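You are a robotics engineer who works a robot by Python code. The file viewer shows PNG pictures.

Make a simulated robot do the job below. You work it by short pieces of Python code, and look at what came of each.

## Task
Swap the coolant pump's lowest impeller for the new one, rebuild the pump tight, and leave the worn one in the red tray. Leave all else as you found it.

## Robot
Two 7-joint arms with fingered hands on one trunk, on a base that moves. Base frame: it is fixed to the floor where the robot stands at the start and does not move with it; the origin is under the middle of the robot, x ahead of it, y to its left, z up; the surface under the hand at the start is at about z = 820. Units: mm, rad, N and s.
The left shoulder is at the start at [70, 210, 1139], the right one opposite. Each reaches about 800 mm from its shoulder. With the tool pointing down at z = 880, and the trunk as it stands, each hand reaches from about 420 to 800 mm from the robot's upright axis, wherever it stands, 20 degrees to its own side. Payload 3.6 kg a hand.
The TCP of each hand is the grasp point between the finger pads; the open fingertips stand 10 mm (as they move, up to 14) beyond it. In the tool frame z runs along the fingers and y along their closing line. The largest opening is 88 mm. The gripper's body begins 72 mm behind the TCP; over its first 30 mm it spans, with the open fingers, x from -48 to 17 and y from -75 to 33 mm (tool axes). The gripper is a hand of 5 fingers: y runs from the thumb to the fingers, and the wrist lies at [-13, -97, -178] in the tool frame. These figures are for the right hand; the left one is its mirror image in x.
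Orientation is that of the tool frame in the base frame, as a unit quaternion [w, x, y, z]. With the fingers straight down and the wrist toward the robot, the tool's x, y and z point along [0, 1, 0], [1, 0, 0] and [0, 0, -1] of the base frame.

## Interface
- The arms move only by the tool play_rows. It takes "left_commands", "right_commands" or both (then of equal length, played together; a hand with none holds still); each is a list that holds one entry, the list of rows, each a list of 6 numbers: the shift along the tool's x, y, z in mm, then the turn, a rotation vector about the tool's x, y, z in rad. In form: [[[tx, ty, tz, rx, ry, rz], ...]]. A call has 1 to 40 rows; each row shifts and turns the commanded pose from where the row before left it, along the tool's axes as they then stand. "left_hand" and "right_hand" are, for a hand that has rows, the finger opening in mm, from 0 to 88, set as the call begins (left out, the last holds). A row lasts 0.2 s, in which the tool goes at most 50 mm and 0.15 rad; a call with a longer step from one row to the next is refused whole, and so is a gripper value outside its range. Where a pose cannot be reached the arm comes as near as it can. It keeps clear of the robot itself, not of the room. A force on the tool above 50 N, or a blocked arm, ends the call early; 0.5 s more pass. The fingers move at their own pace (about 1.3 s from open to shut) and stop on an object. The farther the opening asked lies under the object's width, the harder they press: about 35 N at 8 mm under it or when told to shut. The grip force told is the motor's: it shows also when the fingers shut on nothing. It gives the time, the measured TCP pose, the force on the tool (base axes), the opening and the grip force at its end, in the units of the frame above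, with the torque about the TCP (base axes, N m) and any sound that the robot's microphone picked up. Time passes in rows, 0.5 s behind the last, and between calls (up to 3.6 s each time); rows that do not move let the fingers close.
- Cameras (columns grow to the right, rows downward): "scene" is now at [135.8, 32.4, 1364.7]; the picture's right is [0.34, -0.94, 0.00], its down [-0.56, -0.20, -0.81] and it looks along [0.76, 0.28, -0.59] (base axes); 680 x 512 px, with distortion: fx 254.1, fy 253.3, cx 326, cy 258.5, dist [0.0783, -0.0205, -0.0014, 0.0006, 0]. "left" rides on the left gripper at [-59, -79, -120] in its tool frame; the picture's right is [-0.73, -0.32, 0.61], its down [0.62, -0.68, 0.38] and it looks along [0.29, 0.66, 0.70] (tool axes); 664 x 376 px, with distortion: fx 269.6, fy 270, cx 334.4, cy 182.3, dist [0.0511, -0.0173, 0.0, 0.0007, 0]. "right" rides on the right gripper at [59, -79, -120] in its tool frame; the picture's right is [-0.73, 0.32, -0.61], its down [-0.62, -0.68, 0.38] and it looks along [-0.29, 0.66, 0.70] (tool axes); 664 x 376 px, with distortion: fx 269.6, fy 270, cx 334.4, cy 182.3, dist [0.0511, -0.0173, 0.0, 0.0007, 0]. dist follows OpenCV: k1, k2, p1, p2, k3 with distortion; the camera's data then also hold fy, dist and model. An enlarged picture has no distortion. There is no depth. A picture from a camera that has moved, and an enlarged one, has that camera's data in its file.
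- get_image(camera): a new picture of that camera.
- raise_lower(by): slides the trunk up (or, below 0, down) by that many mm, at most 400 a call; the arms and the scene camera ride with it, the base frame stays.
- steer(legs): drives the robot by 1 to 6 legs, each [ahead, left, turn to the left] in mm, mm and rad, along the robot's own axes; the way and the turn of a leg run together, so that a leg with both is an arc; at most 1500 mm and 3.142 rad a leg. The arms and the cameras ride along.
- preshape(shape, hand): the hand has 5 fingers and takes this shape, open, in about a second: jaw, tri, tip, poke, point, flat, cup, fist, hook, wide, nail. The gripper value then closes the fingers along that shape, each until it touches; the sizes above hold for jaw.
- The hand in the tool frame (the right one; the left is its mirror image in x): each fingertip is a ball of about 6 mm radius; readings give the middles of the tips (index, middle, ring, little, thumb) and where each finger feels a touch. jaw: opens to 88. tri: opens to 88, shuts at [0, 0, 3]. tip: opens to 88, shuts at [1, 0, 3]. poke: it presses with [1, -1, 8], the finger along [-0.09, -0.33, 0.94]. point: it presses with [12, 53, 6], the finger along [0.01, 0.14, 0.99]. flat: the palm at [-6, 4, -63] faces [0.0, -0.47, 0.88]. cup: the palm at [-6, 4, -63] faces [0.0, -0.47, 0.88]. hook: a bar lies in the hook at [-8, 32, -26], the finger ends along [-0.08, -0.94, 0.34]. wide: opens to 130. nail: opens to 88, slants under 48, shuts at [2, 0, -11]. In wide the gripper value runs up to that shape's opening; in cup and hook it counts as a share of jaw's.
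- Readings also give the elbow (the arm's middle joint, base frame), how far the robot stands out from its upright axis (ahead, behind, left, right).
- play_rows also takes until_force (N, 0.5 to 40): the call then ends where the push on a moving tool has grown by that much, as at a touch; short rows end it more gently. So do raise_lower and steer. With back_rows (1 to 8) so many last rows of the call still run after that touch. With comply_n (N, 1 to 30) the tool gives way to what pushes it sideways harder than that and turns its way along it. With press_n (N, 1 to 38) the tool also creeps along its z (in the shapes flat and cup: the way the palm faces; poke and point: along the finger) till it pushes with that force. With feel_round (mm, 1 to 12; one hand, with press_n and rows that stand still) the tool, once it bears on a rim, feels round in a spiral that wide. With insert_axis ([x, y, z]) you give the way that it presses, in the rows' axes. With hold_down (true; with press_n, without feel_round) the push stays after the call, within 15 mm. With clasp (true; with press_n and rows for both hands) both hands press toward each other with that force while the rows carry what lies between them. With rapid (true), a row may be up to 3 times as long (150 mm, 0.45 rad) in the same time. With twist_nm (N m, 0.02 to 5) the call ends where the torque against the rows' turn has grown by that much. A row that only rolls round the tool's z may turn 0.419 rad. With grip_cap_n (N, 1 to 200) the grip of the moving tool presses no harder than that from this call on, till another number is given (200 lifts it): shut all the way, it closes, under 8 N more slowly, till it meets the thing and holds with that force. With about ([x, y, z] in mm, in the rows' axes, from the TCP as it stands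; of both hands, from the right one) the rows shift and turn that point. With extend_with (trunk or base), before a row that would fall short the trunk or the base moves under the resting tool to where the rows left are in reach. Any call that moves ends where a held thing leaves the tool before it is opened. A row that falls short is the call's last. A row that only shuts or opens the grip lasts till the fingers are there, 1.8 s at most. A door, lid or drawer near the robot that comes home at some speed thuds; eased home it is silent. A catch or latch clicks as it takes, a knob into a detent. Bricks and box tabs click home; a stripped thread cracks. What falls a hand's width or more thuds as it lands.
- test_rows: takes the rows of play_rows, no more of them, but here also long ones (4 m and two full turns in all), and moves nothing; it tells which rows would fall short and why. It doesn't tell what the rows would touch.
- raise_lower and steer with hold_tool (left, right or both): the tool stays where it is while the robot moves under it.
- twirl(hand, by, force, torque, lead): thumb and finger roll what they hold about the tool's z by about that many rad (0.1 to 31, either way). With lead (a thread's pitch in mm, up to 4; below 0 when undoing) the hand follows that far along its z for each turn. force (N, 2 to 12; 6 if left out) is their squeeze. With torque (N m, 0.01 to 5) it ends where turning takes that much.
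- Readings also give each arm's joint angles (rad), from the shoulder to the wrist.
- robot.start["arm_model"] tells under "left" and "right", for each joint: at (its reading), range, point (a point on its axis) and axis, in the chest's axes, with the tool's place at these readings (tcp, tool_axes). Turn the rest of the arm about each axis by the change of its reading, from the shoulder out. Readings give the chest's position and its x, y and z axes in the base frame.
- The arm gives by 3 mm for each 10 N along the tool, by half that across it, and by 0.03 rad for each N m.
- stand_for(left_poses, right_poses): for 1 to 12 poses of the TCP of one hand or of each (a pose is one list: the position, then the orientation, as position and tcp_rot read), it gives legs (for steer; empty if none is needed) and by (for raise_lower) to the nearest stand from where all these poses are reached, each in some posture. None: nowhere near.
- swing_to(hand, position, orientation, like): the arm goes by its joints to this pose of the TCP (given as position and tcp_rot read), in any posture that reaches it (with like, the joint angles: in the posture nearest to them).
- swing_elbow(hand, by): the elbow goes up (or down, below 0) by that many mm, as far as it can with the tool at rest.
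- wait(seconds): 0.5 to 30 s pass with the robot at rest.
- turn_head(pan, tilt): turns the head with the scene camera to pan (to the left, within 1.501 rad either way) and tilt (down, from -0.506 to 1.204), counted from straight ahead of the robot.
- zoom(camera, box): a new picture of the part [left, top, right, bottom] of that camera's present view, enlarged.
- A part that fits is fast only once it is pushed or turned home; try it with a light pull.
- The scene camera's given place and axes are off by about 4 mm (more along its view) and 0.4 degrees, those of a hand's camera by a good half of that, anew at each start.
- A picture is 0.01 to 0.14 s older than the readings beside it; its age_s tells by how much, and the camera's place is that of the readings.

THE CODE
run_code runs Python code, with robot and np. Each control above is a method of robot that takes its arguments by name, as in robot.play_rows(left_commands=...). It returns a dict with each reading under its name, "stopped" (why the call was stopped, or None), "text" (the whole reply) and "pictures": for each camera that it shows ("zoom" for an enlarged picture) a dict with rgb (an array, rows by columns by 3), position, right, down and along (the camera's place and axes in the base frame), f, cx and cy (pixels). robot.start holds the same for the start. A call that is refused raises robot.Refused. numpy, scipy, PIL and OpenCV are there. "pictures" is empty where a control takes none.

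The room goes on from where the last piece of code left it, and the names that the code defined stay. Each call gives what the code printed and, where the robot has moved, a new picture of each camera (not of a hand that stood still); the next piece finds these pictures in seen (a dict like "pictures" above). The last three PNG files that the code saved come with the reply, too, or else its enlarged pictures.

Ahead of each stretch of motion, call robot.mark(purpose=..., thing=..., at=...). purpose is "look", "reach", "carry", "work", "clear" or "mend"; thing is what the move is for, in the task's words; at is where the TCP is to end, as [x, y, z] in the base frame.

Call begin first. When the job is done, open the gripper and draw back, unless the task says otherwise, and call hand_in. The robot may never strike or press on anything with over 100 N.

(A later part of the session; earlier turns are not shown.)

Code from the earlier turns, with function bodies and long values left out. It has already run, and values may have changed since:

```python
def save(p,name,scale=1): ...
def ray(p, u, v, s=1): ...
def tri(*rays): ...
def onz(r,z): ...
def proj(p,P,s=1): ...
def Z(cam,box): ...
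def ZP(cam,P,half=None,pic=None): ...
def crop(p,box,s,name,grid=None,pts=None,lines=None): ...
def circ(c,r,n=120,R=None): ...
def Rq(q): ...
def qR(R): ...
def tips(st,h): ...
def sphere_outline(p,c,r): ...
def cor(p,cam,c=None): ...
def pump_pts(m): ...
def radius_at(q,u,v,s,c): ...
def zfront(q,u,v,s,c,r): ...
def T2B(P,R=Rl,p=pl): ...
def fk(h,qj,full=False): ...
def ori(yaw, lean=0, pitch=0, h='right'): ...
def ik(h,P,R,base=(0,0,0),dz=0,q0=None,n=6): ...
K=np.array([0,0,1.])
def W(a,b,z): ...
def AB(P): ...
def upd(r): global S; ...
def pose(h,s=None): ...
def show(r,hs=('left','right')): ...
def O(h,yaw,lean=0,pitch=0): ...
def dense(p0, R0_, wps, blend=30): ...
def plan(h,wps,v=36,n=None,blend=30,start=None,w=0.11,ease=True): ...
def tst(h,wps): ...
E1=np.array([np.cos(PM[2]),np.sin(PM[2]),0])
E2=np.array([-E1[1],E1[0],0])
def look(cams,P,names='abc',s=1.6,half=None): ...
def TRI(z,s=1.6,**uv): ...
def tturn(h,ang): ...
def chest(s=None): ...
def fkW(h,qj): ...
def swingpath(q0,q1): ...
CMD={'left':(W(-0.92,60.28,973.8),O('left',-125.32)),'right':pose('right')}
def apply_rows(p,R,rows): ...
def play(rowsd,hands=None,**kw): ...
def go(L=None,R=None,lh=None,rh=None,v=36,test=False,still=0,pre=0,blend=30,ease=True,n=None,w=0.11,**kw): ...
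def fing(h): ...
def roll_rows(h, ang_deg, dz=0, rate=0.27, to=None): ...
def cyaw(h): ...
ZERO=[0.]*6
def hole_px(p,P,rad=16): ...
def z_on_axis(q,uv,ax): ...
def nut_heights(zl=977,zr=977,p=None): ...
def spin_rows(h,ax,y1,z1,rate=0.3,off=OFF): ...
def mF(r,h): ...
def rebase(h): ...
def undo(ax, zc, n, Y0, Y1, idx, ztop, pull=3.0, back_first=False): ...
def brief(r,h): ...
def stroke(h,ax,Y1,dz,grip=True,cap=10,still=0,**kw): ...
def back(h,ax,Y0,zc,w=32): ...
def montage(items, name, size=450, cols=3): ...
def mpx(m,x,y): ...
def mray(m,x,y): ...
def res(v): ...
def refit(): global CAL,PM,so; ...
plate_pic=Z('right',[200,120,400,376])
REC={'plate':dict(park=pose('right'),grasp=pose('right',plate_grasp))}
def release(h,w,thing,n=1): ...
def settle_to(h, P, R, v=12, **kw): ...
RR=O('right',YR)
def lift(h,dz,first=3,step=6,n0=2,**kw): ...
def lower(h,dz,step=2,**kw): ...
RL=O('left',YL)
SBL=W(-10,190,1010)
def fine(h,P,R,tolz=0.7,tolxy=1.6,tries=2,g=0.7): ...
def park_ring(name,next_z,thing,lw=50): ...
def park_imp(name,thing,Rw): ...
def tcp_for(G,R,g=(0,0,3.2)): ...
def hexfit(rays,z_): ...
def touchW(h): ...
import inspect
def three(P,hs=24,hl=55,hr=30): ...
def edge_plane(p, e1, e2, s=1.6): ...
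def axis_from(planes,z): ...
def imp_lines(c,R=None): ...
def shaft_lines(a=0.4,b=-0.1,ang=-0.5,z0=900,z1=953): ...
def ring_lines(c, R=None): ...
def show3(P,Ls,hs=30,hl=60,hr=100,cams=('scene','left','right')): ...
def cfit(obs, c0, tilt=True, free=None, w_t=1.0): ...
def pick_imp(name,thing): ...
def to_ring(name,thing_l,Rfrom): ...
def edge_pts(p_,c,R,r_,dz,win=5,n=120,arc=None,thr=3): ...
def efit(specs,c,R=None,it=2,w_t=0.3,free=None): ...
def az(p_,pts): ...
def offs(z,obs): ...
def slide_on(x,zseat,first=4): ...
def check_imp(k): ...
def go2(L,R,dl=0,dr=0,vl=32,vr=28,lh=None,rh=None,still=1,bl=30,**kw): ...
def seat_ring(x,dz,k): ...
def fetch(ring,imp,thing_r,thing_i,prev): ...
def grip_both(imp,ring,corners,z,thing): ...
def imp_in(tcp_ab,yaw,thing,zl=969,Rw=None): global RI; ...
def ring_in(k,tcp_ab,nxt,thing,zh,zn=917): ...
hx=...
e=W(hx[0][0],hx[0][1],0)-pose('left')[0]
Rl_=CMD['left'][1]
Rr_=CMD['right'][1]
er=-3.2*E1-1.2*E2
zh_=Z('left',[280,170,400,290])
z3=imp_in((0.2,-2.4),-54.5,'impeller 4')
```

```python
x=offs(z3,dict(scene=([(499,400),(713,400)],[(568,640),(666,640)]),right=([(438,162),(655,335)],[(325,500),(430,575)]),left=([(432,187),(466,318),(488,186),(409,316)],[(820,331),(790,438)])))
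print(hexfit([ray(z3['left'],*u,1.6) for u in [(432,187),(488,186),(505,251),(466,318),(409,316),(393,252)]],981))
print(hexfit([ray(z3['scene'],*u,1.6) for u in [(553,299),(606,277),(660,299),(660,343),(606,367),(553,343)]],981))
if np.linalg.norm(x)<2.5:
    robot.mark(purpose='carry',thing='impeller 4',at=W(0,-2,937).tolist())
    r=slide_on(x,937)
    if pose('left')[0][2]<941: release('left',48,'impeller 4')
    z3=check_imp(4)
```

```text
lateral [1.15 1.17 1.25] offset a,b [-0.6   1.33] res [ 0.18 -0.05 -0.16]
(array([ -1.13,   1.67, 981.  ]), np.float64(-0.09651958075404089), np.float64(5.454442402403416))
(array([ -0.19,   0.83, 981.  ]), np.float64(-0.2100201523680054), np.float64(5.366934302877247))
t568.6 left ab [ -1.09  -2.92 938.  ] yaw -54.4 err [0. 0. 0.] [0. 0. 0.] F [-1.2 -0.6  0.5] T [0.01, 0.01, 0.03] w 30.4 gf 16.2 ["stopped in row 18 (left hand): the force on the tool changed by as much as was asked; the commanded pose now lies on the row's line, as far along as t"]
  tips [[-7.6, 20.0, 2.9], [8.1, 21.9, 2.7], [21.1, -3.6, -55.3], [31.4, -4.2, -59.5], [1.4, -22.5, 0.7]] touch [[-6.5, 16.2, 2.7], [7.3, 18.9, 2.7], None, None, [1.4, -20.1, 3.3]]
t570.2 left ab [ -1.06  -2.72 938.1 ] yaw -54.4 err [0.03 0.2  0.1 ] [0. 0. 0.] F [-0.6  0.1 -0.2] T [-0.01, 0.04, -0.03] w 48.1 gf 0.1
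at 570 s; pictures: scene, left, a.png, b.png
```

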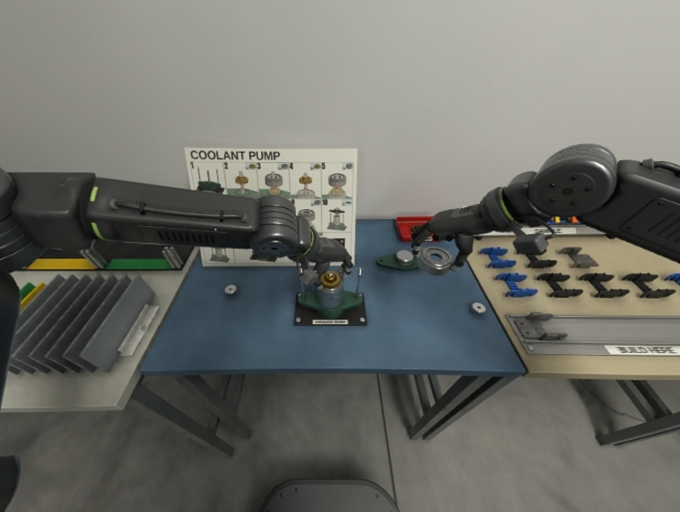

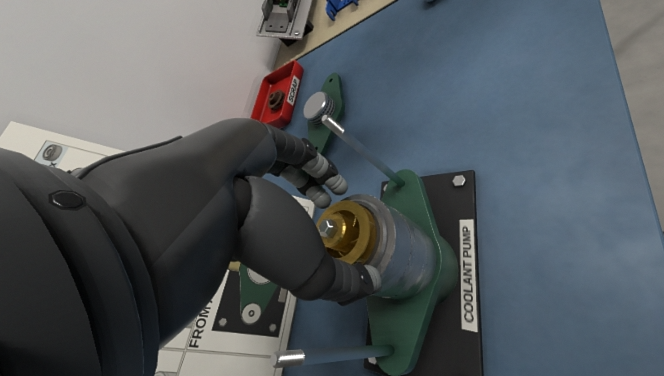

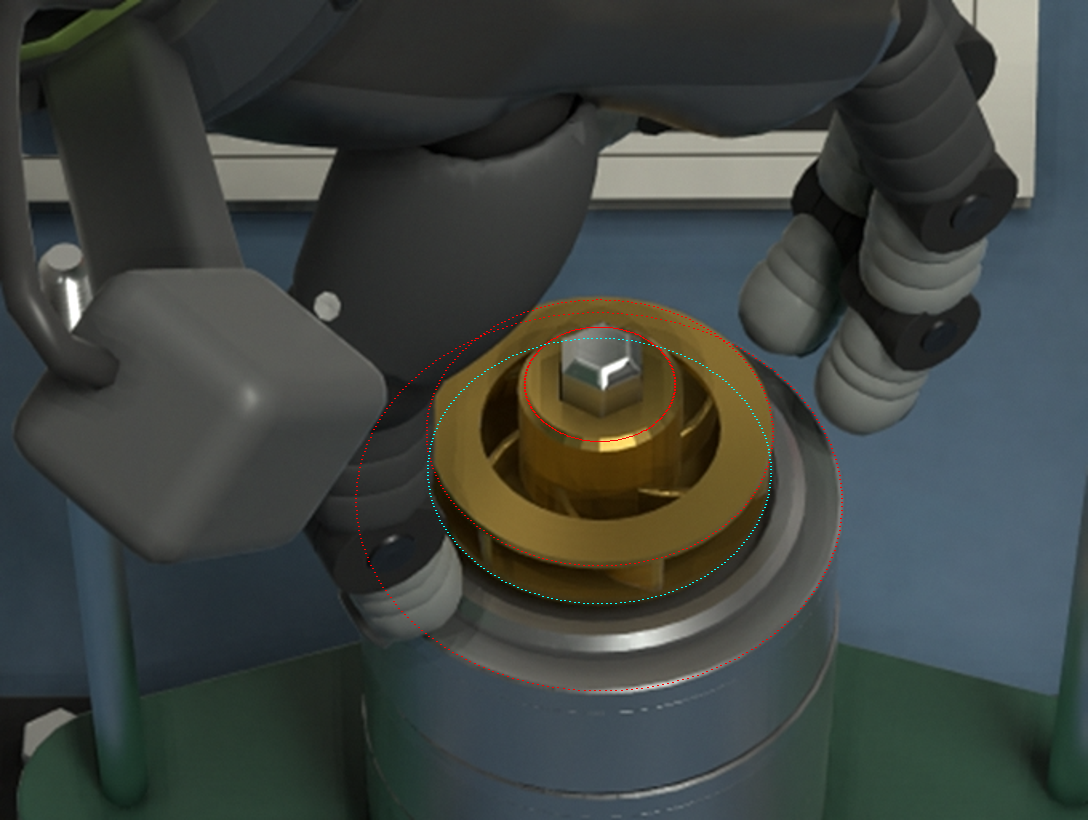

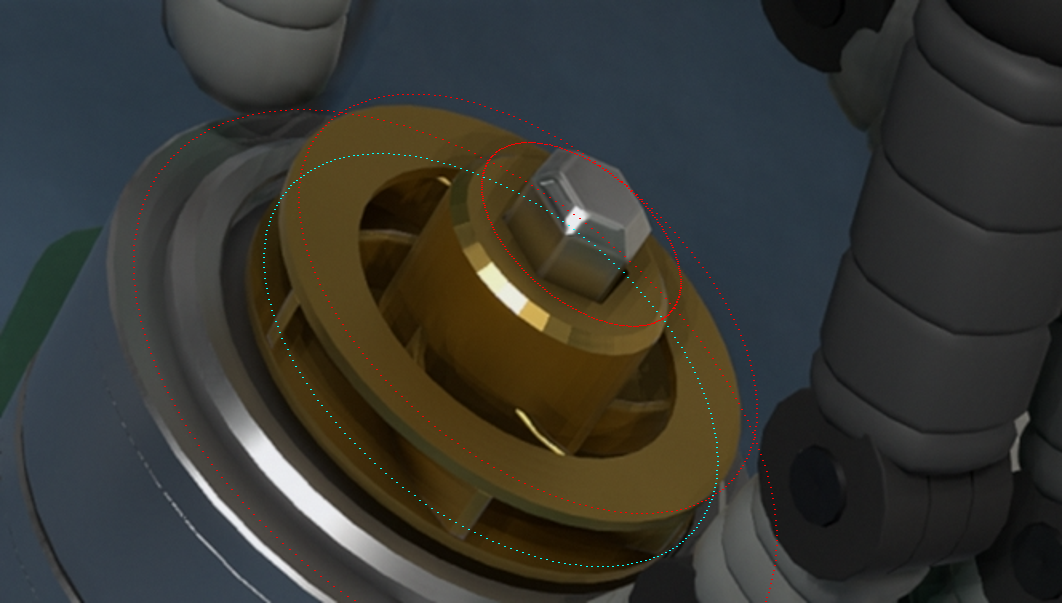

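```python
z3=ring_in(4,(0.2,1.8),W(5,185,0),'ring 4',954,zn=985)
```

```text
17 rows; least gap 183 every row is in reach left 
t574.6 left ab [  5.9  186.52 984.6 ] yaw -55.0 err [ 0.9   1.52 -0.4 ] [-0.2 -0.8 -0. ] F [-1.1  0.2  0.1] T [0.02, 0.0, -0.02] w 48.1 gf 0.0 
t574.6 right ab [ -0.36   0.61 954.2 ] yaw 54.9 err [-0.56 -1.19  0.2 ] [ 0.1 -0.  -0.1] F [-0.  -0.1 -1.5] T [0.03, 0.02, -0.01] w 46.8 gf 15.8 
  tips [[6.8, 28.9, 2.4], [-6.4, 31.8, 3.4], [-21.1, -4.4, -54.7], [-30.6, -5.1, -59.7], [0.3, -32.0, 2.3]] touch [[6.1, 26.1, 2.6], [-7.3, 28.0, 3.1], None, None, [-0.3, -27.7, 2.5]]
at 575 s; pictures: scene, right, left, a.png, b.png, c.png
```

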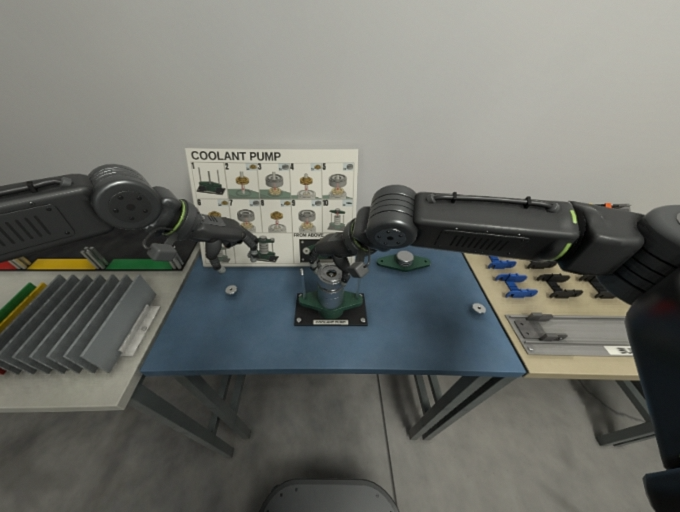

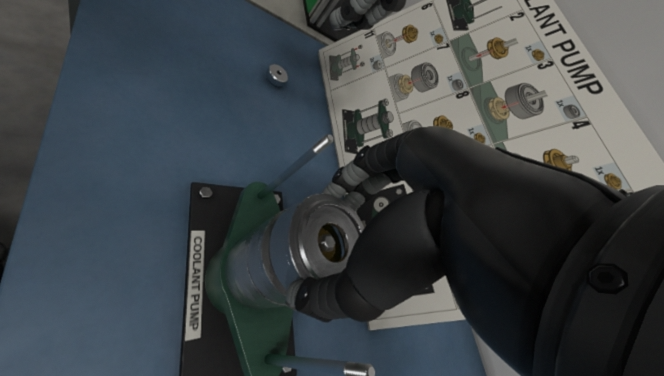

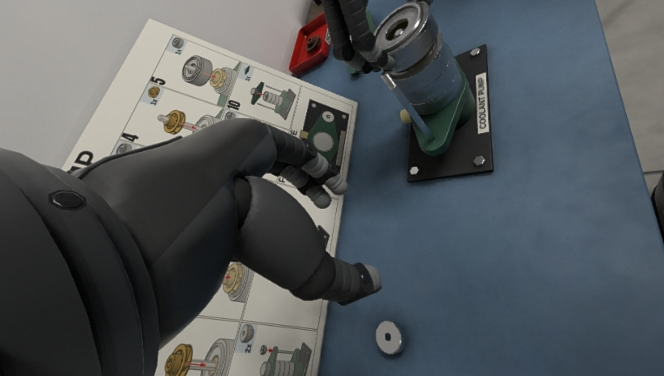

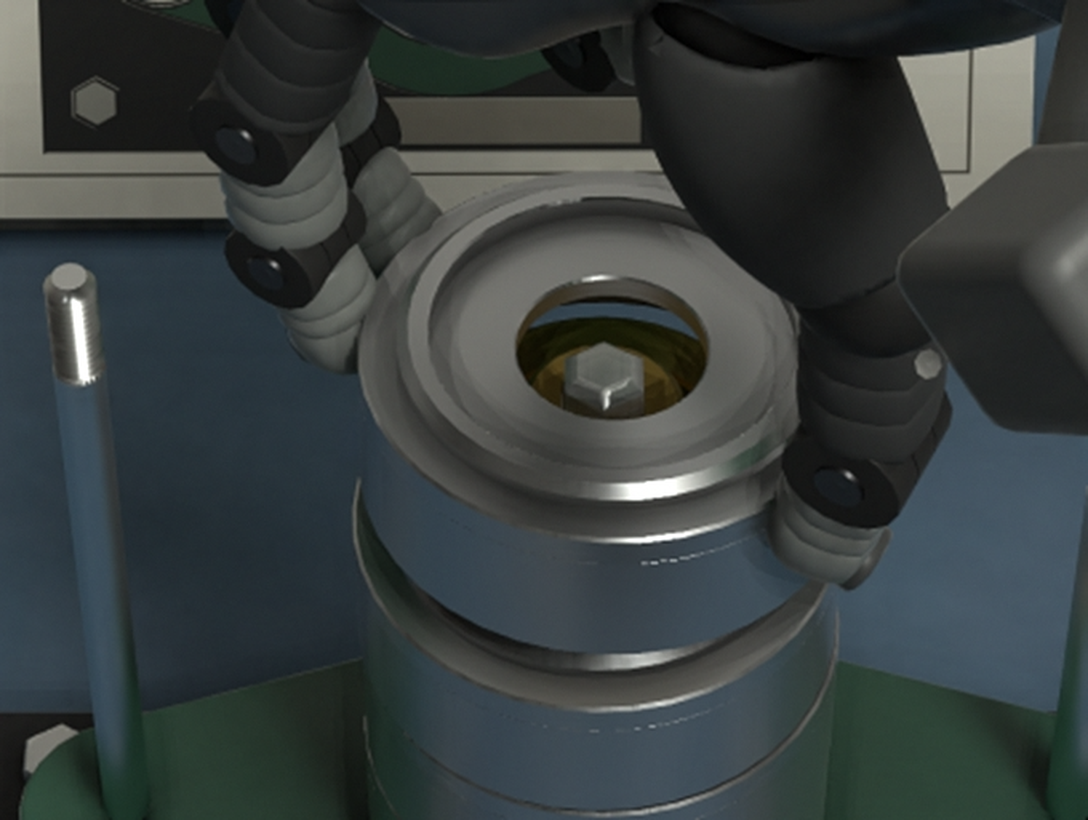

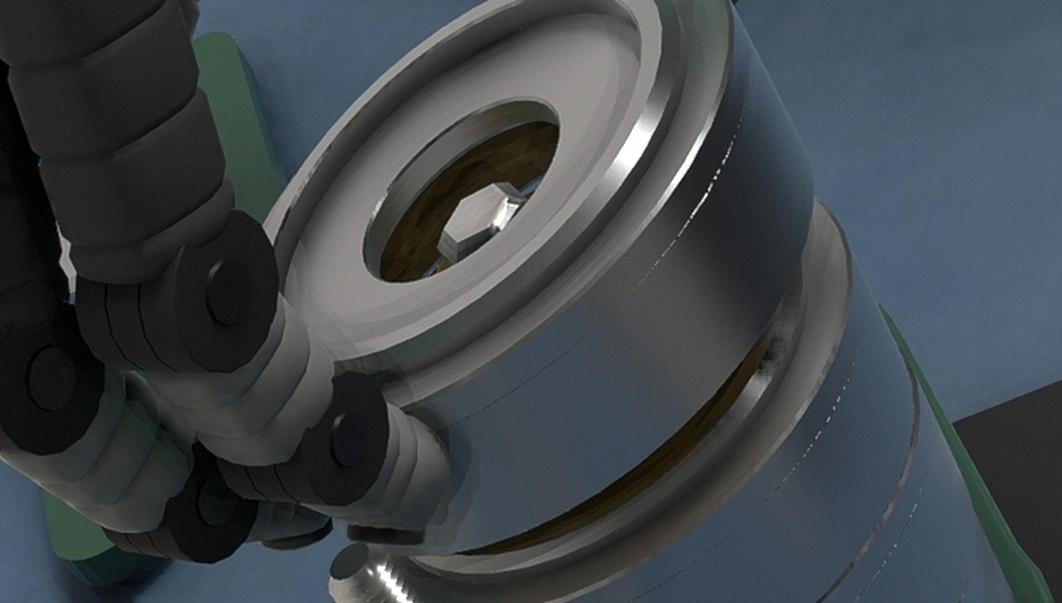

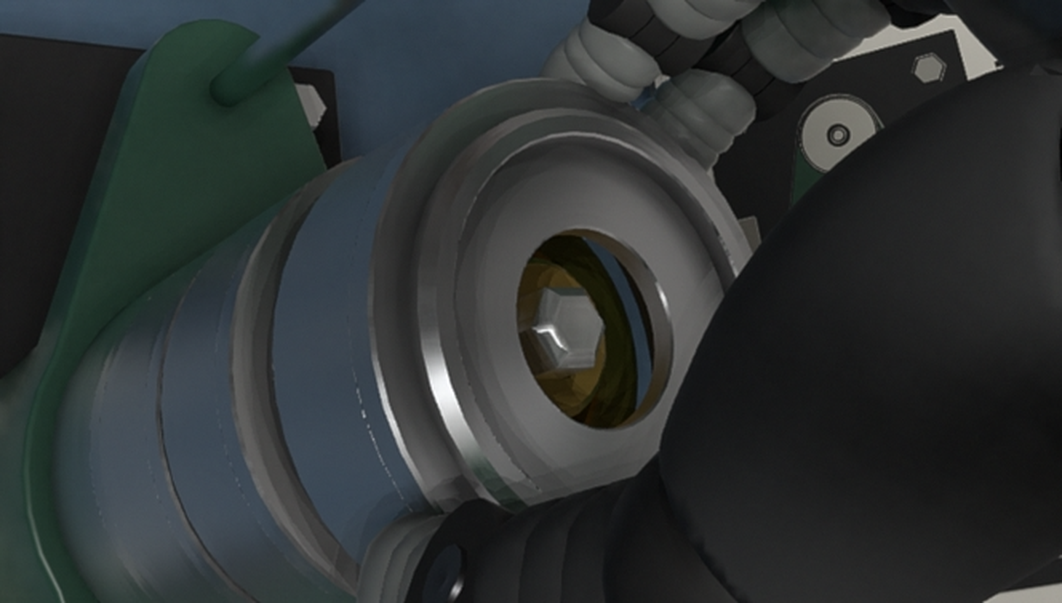

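```python
x=offs(z3,dict(scene=([(516,350),(709,350)],[(565,385),(644,385)]),left=([(368,265),(555,112)],[(478,212)]),right=([(563,231),(625,427)],[(575,325)])))
x2=offs(z3,dict(scene=([(362,460)],[(353,530)]),left=([(805,145)],[(845,235)])))
if np.linalg.norm(x-x2)<1.8:
    xm=0.7*x+0.3*x2
    robot.mark(purpose='work',thing='ring 4',at=W(0,2,943).tolist())
    z3=seat_ring(xm,11,4)
```

```text
lateral [-0.85  0.4  -1.  ] offset a,b [ 0.78 -0.84] res [ 0.02 -0.01 -0.02]
lateral [-1.44 -0.16] offset a,b [ 0.23 -1.42] res [0. 0.]
t577.4 right ab [ -2.36   2.12 943.4 ] yaw 55.0 err [0. 0. 0.] [0. 0. 0.] F [-0.6  1.2  0.2] T [0.04, -0.03, 0.0] w 46.8 gf 15.6 ["stopped in row 12 (right hand): the force on the tool changed by as much as was asked; the commanded pose now lies on the row's line, as far along as "]
  tips [[6.8, 28.9, 2.4], [-7.5, 31.1, 2.4], [-21.1, -4.4, -54.7], [-30.6, -5.1, -59.7], [0.3, -32.0, 2.3]] touch [[6.7, 25.7, 3.4], [-6.9, 28.1, 2.5], None, None, [0.2, -29.4, 2.4]]
at 577 s; pictures: scene, right, a.png, b.png, c.png
```

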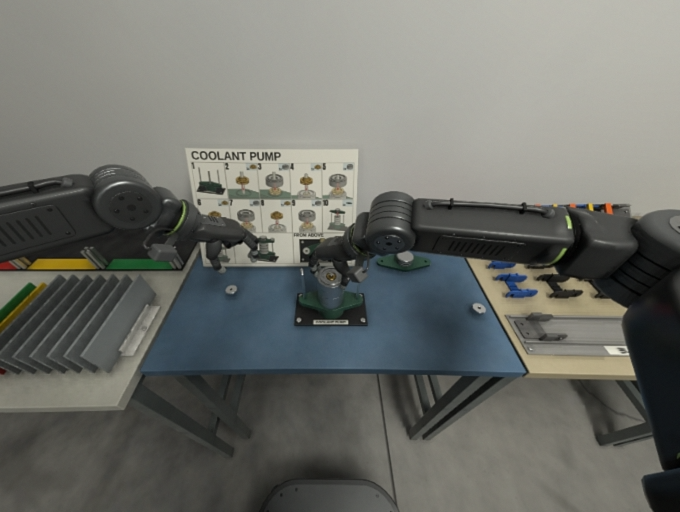

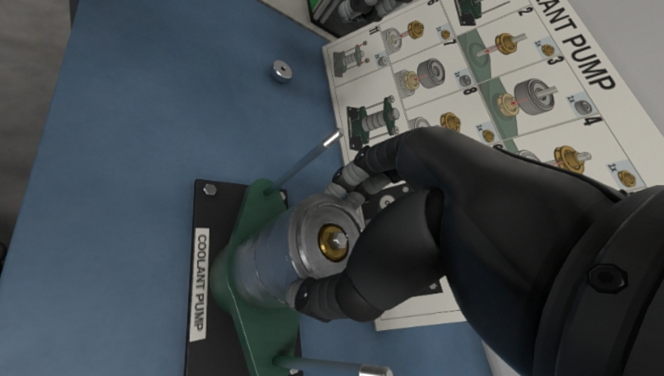

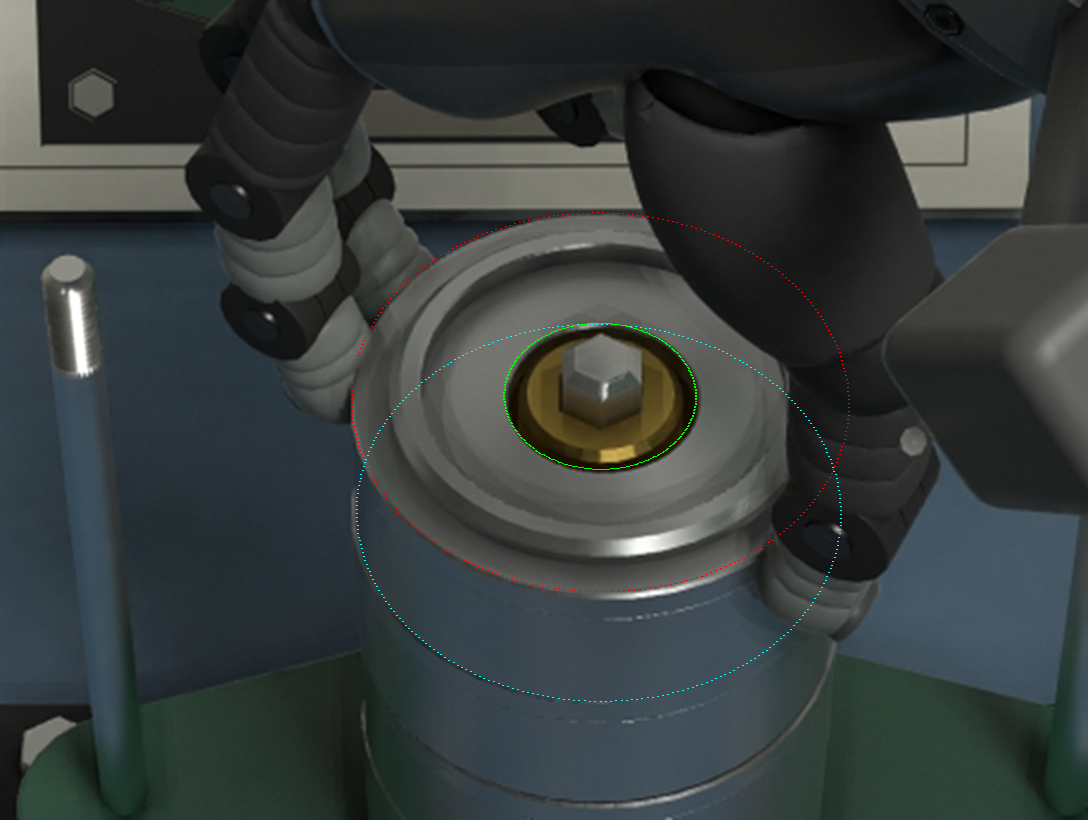

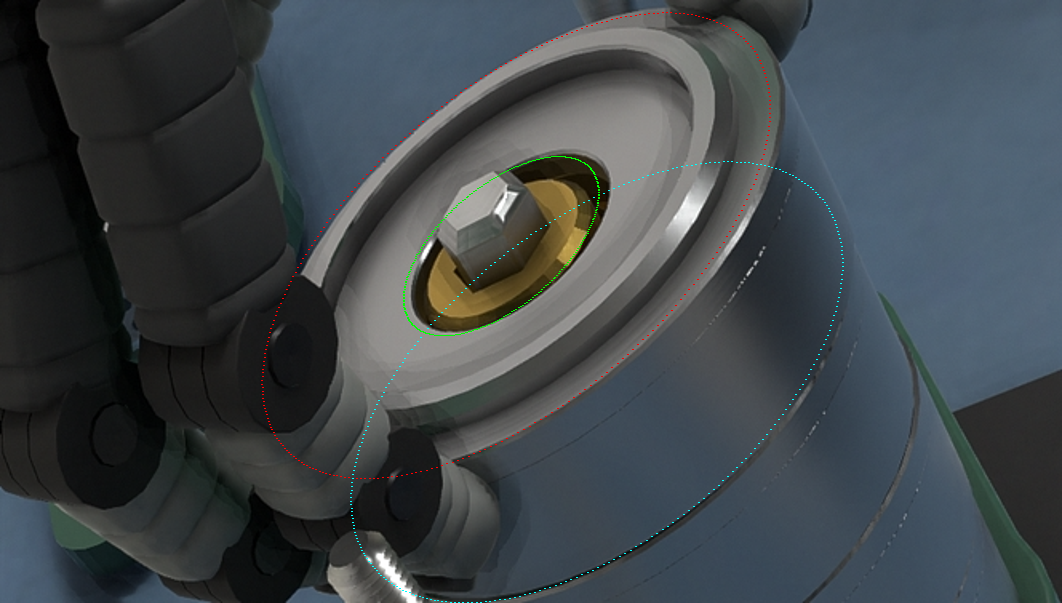

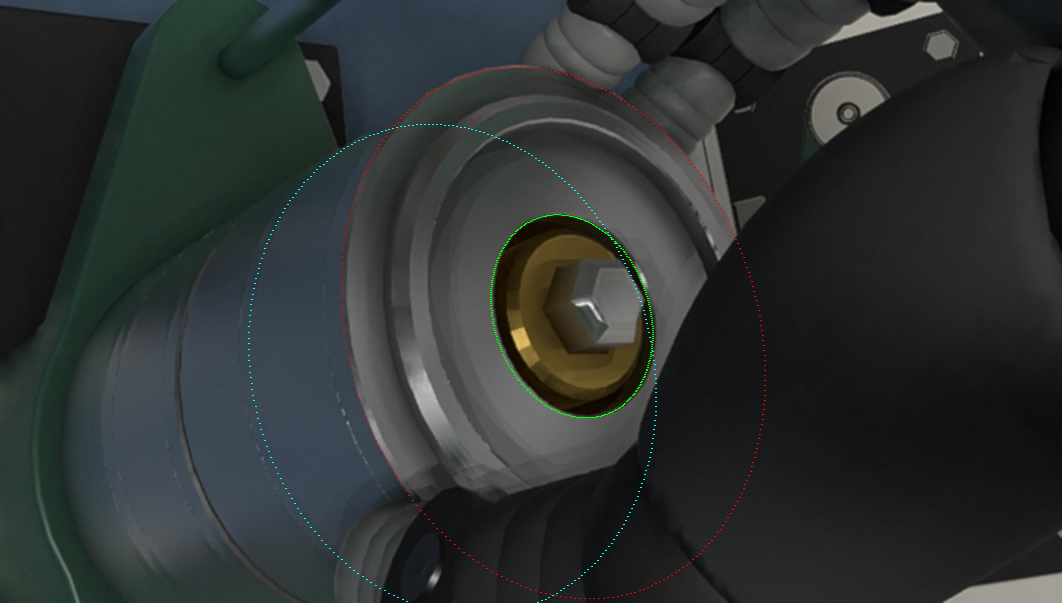

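```python
zp_=ZP('scene',W(150,-206,835),half=36);save(zp_,'a.png',1.6)
zn_s=ZP('scene',W(52.7,250.3,836),half=16);zn_l=ZP('left',W(52.7,250.3,836),half=30)
zn_r=ZP('scene',W(-1.5,-343,836),half=16)
m=montage([(cor(zn_s,'scene'),W(52.7,250.3,836),110,[W(52.7,250.3,838.5)]),(cor(zn_l,'left'),W(52.7,250.3,836),150,[W(52.7,250.3,838.5)]),(cor(zn_r,'scene'),W(-1.5,-343,836),110,[W(-1.5,-343,838.5)])],'b.png')
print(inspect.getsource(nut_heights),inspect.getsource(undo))
```

```text
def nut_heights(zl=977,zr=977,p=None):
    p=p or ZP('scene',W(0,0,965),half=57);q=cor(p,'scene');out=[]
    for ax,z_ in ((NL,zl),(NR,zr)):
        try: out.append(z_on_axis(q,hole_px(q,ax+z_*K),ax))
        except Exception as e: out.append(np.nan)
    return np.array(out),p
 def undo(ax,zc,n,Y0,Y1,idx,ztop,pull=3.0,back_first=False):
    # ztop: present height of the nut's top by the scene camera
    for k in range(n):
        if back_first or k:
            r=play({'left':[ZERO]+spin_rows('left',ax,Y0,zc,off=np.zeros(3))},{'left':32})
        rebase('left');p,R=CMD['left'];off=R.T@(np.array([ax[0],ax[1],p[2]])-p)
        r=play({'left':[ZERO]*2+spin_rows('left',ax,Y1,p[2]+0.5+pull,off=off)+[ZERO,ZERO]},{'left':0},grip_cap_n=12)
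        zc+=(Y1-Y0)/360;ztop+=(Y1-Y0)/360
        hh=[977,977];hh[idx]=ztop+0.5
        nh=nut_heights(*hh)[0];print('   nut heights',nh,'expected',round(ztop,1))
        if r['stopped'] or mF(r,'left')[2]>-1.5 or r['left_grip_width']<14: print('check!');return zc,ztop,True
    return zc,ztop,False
at 577 s; pictures: a.png, b.png
```

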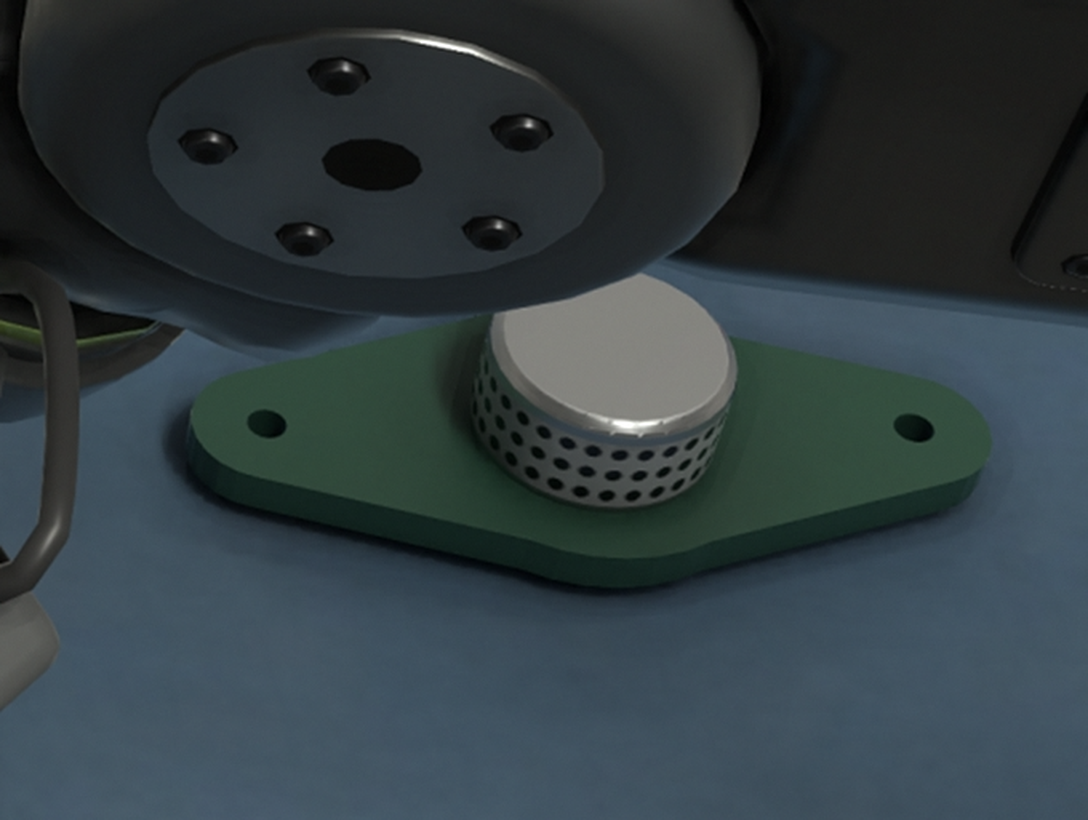

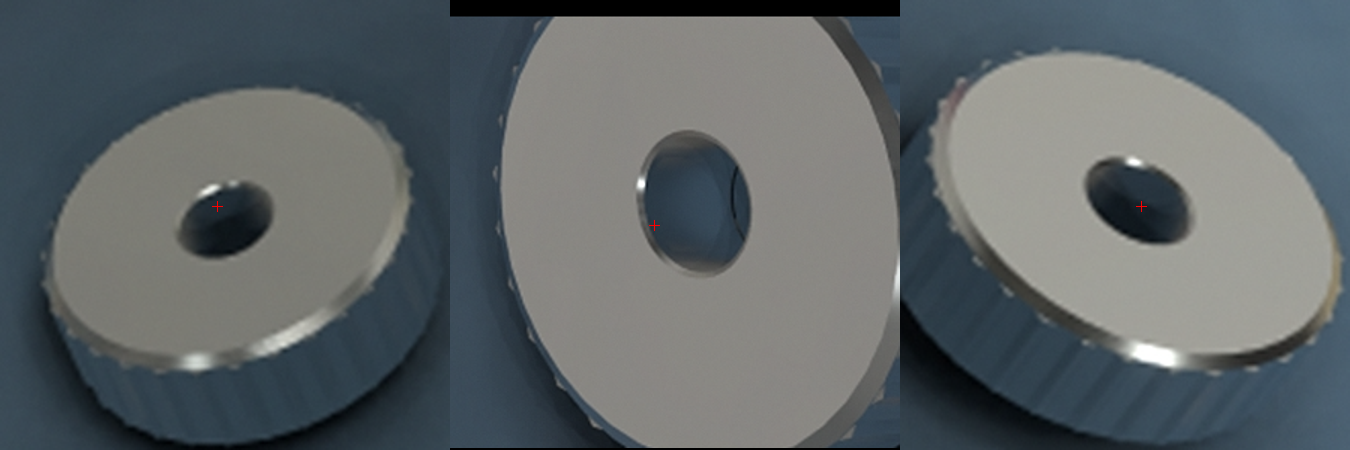

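```python
pc=cor(zp_,'scene')
for z_ in (832,834,836):
    h1,h2=[AB(onz(ray(pc,*u,1.6),z_)) for u in [(266,423),(914,428)]];print(z_,(h1+h2)/2,np.linalg.norm(h1-h2),np.degrees(np.arctan2(-(h1-h2)[0],(h1-h2)[1])))
Pn,e_=tri(mray(m,226,220),mray(m,694,204));print('nutL',AB(Pn),e_,'nutR',AB(onz(mray(m,1140,200),838.5)))
release('right',68,'ring 4')
P=REC['plate']['park'][0];p0=CMD['right'][0];Rf=CMD['right'][1]
robot.mark(purpose='reach',thing='top plate',at=P.tolist())
Rw=[(p0*np.array([1,1,0])+1000*K,Rf,16),(W(60,-150,995),RR,50),(P+80*K,RR,35),(P+22*K,RR,5),(P,RR)]
NLP=W(51.6,250.1,0)
Lw=[(NLP+900*K,RL,40),(NLP+852*K,RL)]
t=go(Lw,Rw,v=32,test=True)
if 'fall short' not in t['text']:
    go(Lw,Rw,v=32,rh=60,lh=40,still=1)
    print('right off',AB(pose('right')[0])-AB(P))
    zr=Z('right',[200,120,400,376]);save(zr,'a.png',1.6);save(plate_pic,'b.png',1.6)
    zl_=ZP('left',NLP+836*K,half=70);save(zl_,'c.png',1.6)
```

```text
832 [ 155.76 -205.84  832.  ] 120.47498222997342 -0.6260870197627177
834 [ 153.83 -205.02  834.  ] 120.01050023882982 -0.626087019762714
836 [ 151.91 -204.2   836.  ] 119.54601824768622 -0.6260870197627237
nutL [ 49.33 248.32 840.84] [0.28 0.28] nutR [  -0.92 -343.13  838.5 ]
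t579.0 right ab [ -1.38   2.59 943.2 ] yaw 54.9 err [ 0.98  0.46 -0.2 ] [-0.1  0.  -0.1] F [-0.2  0.   0.4] T [0.02, 0.02, 0.02] w 66.2 gf 0.1 
15 every row is in reach
left 
t582.6 left ab [ 55.43 248.9  850.4 ] yaw -54.9 err [ 3.83 -1.2  -1.6 ] [-0.1 -0.9  0.1] F [0.1 0.1 0.3] T [0.02, 0.0, 0.0] w 39.5 gf 0.0 
t582.6 right ab [ 150.59 -206.39  848.5 ] yaw 54.9 err [ 0.79 -0.12 -0.2 ] [ 0.1 -0.1 -0.1] F [-0.1 -0.4 -1.2] T [0.0, -0.02, 0.01] w 63.5 gf 0.1 
right off [ 0.79 -0.12 -0.2 ]
at 583 s; pictures: scene, right, left, a.png, b.png, c.png
```

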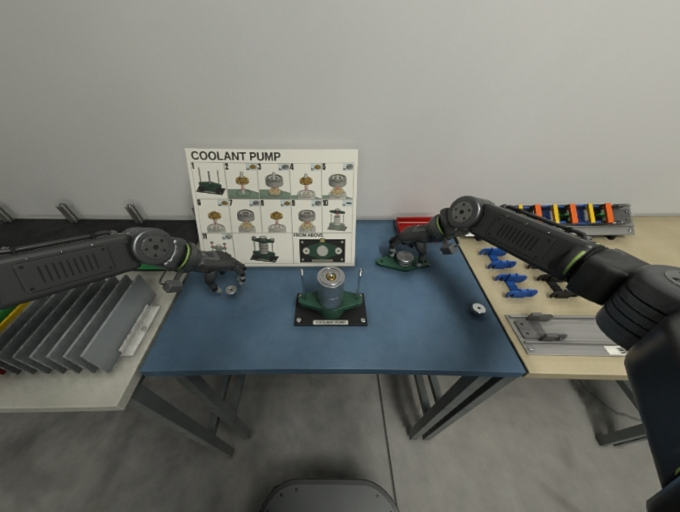

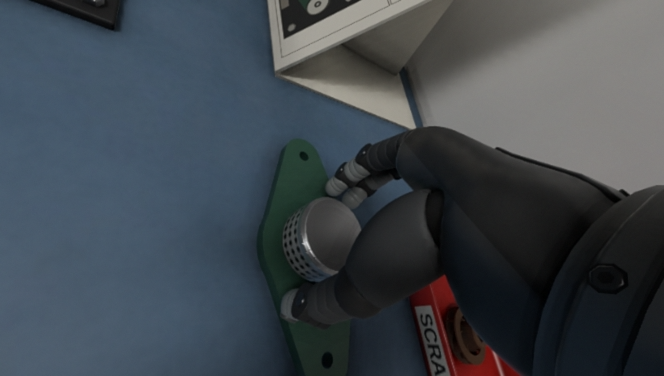

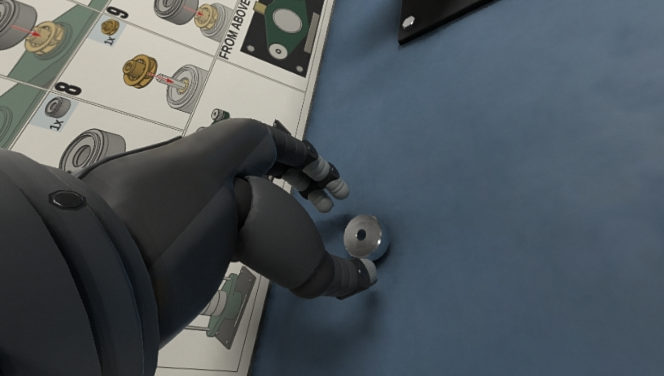

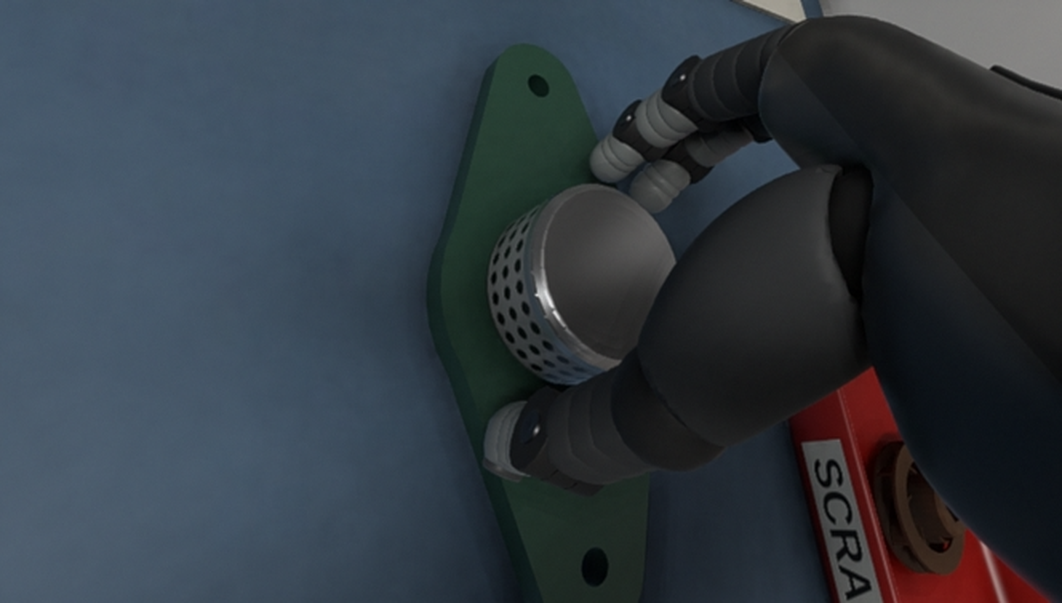

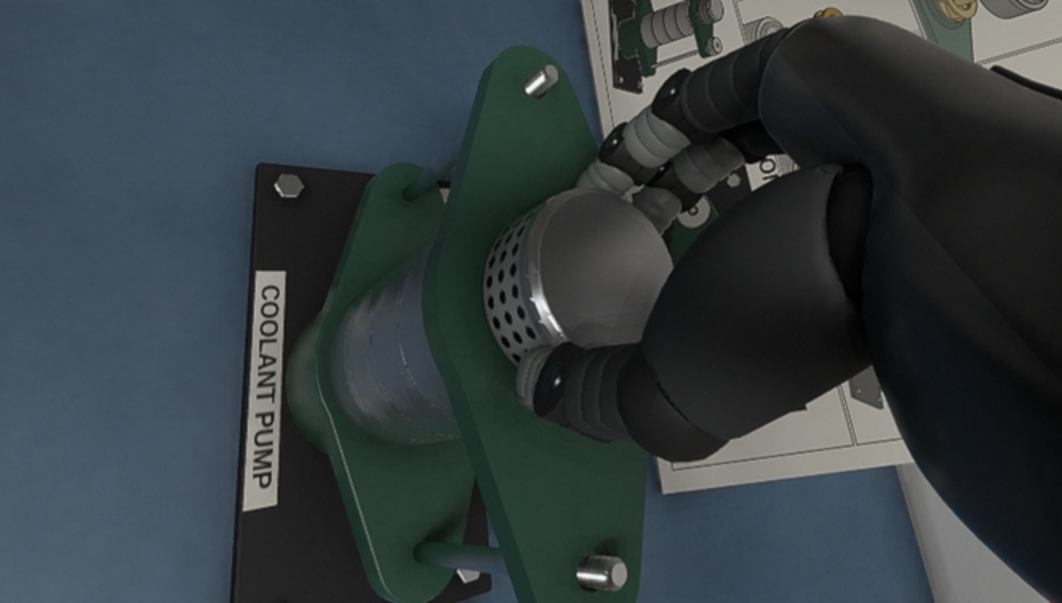

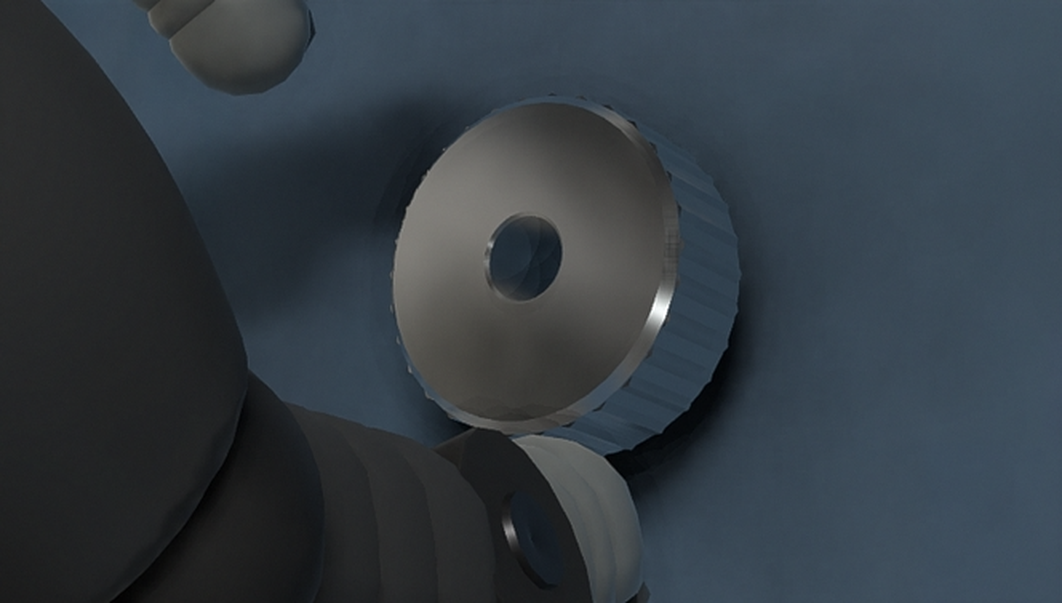

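```python
r3=ray(cor(zl_,'left'),524,257,1.6)
Pn,e_=tri(mray(m,226,220),mray(m,694,204),r3);print('nutL',AB(Pn),e_,AB(onz(r3,838.5)))
G=onz(r3,838.8);G[2]=835.5
robot.mark(purpose='reach',thing='left nut',at=G.tolist())
e=G-pose('left')[0]
go(L=[(CMD['left'][0]+0.8*e*np.array([1,1,0])+0.35*e[2]*K,RL,3),(CMD['left'][0]+0.8*e*np.array([1,1,0])+(e[2]-0.5)*K,RL)],v=6)
print('off',AB(pose('left')[0])-AB(G))
rebase('left');rebase('right')
play({'left':[ZERO]*2,'right':[ZERO]*2},{'left':0,'right':0},grip_cap_n=22)
fing('left');fing('right');rebase('left');rebase('right');REC['nutL']={'pick':pose('left')};REC['plate']['pick']=pose('right')
zr=Z('right',[200,120,400,376]);save(zr,'a.png',1.6)
zh_=Z('left',[280,170,400,290]);save(zh_,'b.png',1.6)
```

```text
nutL [ 50.93 249.1  838.74] [0.24 0.77 0.55] [ 51.62 249.32 838.5 ]
t584.0 left ab [ 52.55 251.25 835.8 ] yaw -55.0 err [ 4.16  0.76 -0.8 ] [-0.2 -0.7 -0. ] F [0.5 0.7 0.5] T [0.03, 0.02, 0.01] w 39.5 gf 0.0 
off [1.13 1.85 0.3 ]
t586.0 left ab [ 52.48 251.47 835.7 ] yaw -54.9 err [-0.07  0.21 -0.1 ] [-0.1 -0.9  0.1] F [ 0.1 -0.   0. ] T [0.01, 0.01, 0.02] w 19.0 gf 19.1 
t586.0 right ab [ 150.54 -206.07  848.7 ] yaw 54.9 err [0.03 0.2  0.2 ] [ 0.1 -0.  -0.1] F [ 0.1 -0.1 -0. ] T [0.0, -0.02, -0.02] w 34.2 gf 15.3 
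  tips [[-8.0, 15.2, 3.4], [8.3, 16.3, 3.0], [21.4, -6.3, -53.7], [30.3, -6.5, -58.4], [0.5, -15.9, 1.4]] touch [[-6.1, 11.6, 2.8], [5.8, 12.7, 2.7], None, None, [-0.5, -12.1, 1.6]]
  tips [[6.6, 22.6, 2.6], [-8.3, 23.9, 2.9], [-20.5, -5.8, -51.6], [-30.4, -6.8, -57.1], [-0.1, -26.5, 2.0]] touch [[5.5, 20.4, 3.2], [-6.1, 20.8, 3.5], None, None, [0.8, -22.3, 2.1]]
at 586 s; pictures: scene, right, left, a.png, b.png
```

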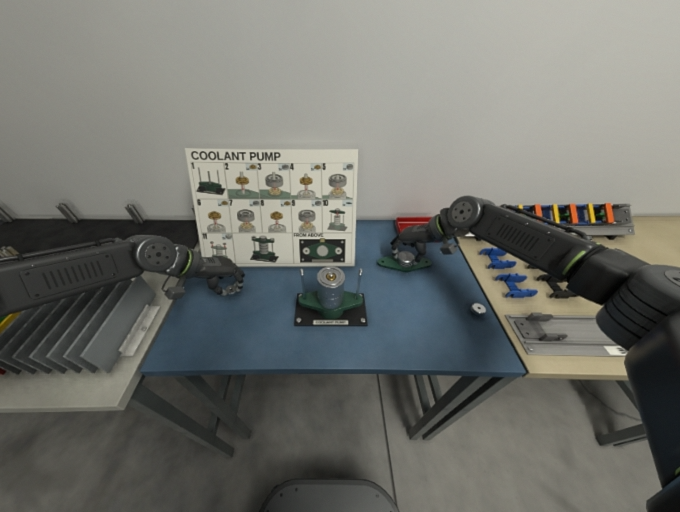

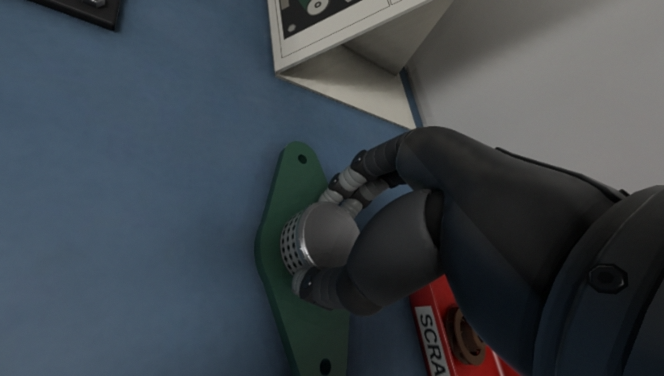

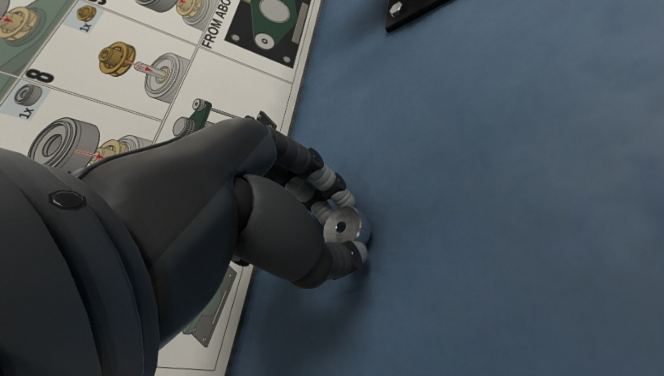

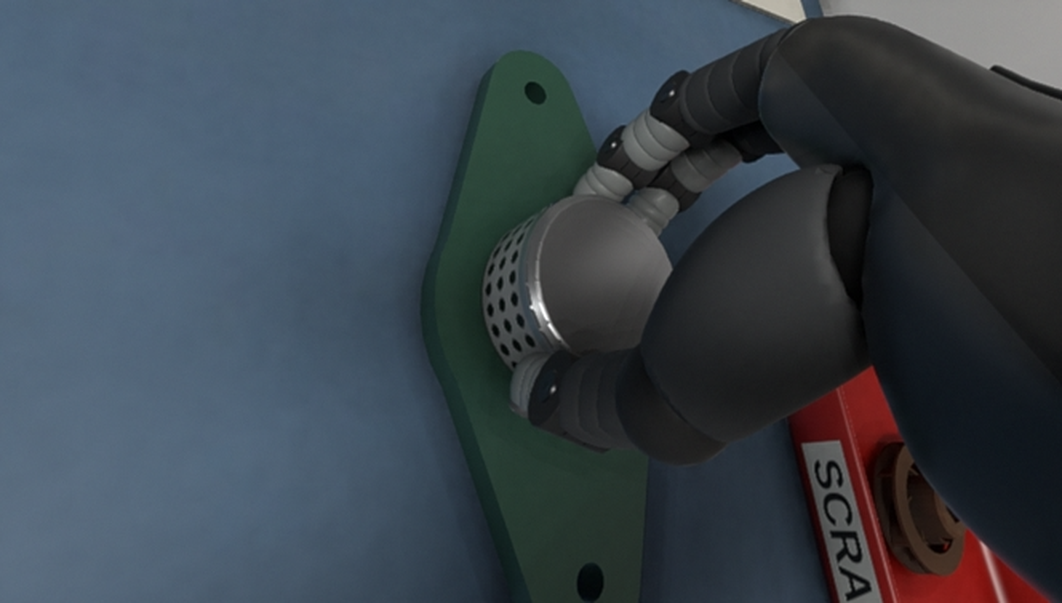

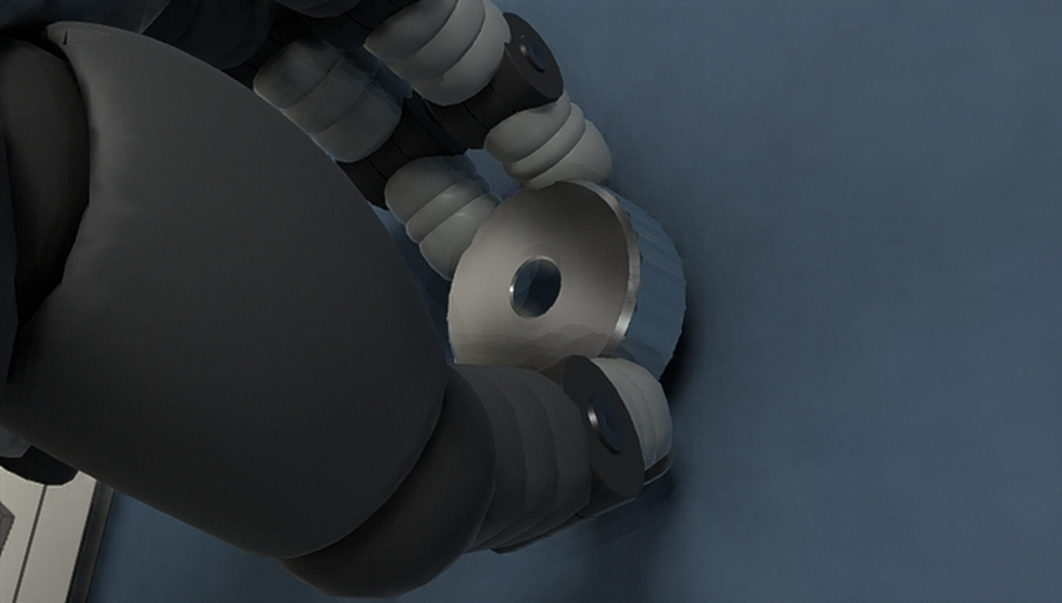

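```python
RP=O('right',55.5)
robot.mark(purpose='carry',thing='top plate',at=W(0.8,1.4,975.5).tolist())
p0=CMD['right'][0];pl0=CMD['left'][0]
Rw=[(p0+60*K,RR,30),(W(50,-150,1020),RP,60),(W(0.8,1.4,1022),RP,14),(W(0.8,1.4,1002.5),RP)]
Lw=[(pl0+50*K,RL,30),(SBL,RL)]
t=go(Lw,Rw,v=24,test=True)
if 'fall short' not in t['text']:
    go(Lw,Rw,v=24,still=1,pre=1);fing('left');fing('right')
def plate_look(zb=976):
    z={'scene':ZP('scene',W(0,0,zb),half=57),'left':ZP('left',W(0.3,45,zb),half=56),'right':Z('right',[200,120,400,376])}
    for c,n in zip(z,'abc'): save(z[c],n+'.png',1.6)
    return {c:cor(z[c],c) for c in z}
z3=plate_look()
```

```text
18 every row is in reach
left 
t590.4 left ab [ -12.45  190.26 1009.9 ] yaw -54.9 err [-2.45  0.26 -0.1 ] [-0.1 -0.9  0.1] F [-0.5 -0.  -0.7] T [-0.01, 0.01, -0.03] w 18.0 gf 21.9 
t590.4 right ab [   0.48    0.79 1002.2 ] yaw 55.4 err [-0.32 -0.61 -0.3 ] [ 0.1 -0.2 -0.1] F [ 0.5  0.4 -2. ] T [0.02, 0.01, 0.0] w 31.8 gf 21.8 
  tips [[-6.3, 14.7, 3.3], [8.4, 14.9, 2.4], [20.7, -4.7, -54.8], [30.8, -5.3, -58.9], [0.5, -15.9, 1.4]] touch [[-6.4, 11.9, 3.7], [6.3, 13.0, 3.0], None, None, [0.3, -13.0, 2.1]]
  tips [[8.7, 23.1, 3.3], [-6.9, 23.9, 3.3], [-21.1, -4.2, -54.6], [-30.6, -5.1, -59.1], [-0.1, -24.7, 1.5]] touch [[7.4, 19.2, 2.5], [-6.6, 21.1, 3.8], None, None, [0.8, -21.6, 2.3]]
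at 590 s; pictures: scene, right, left, a.png, b.png, c.png
```

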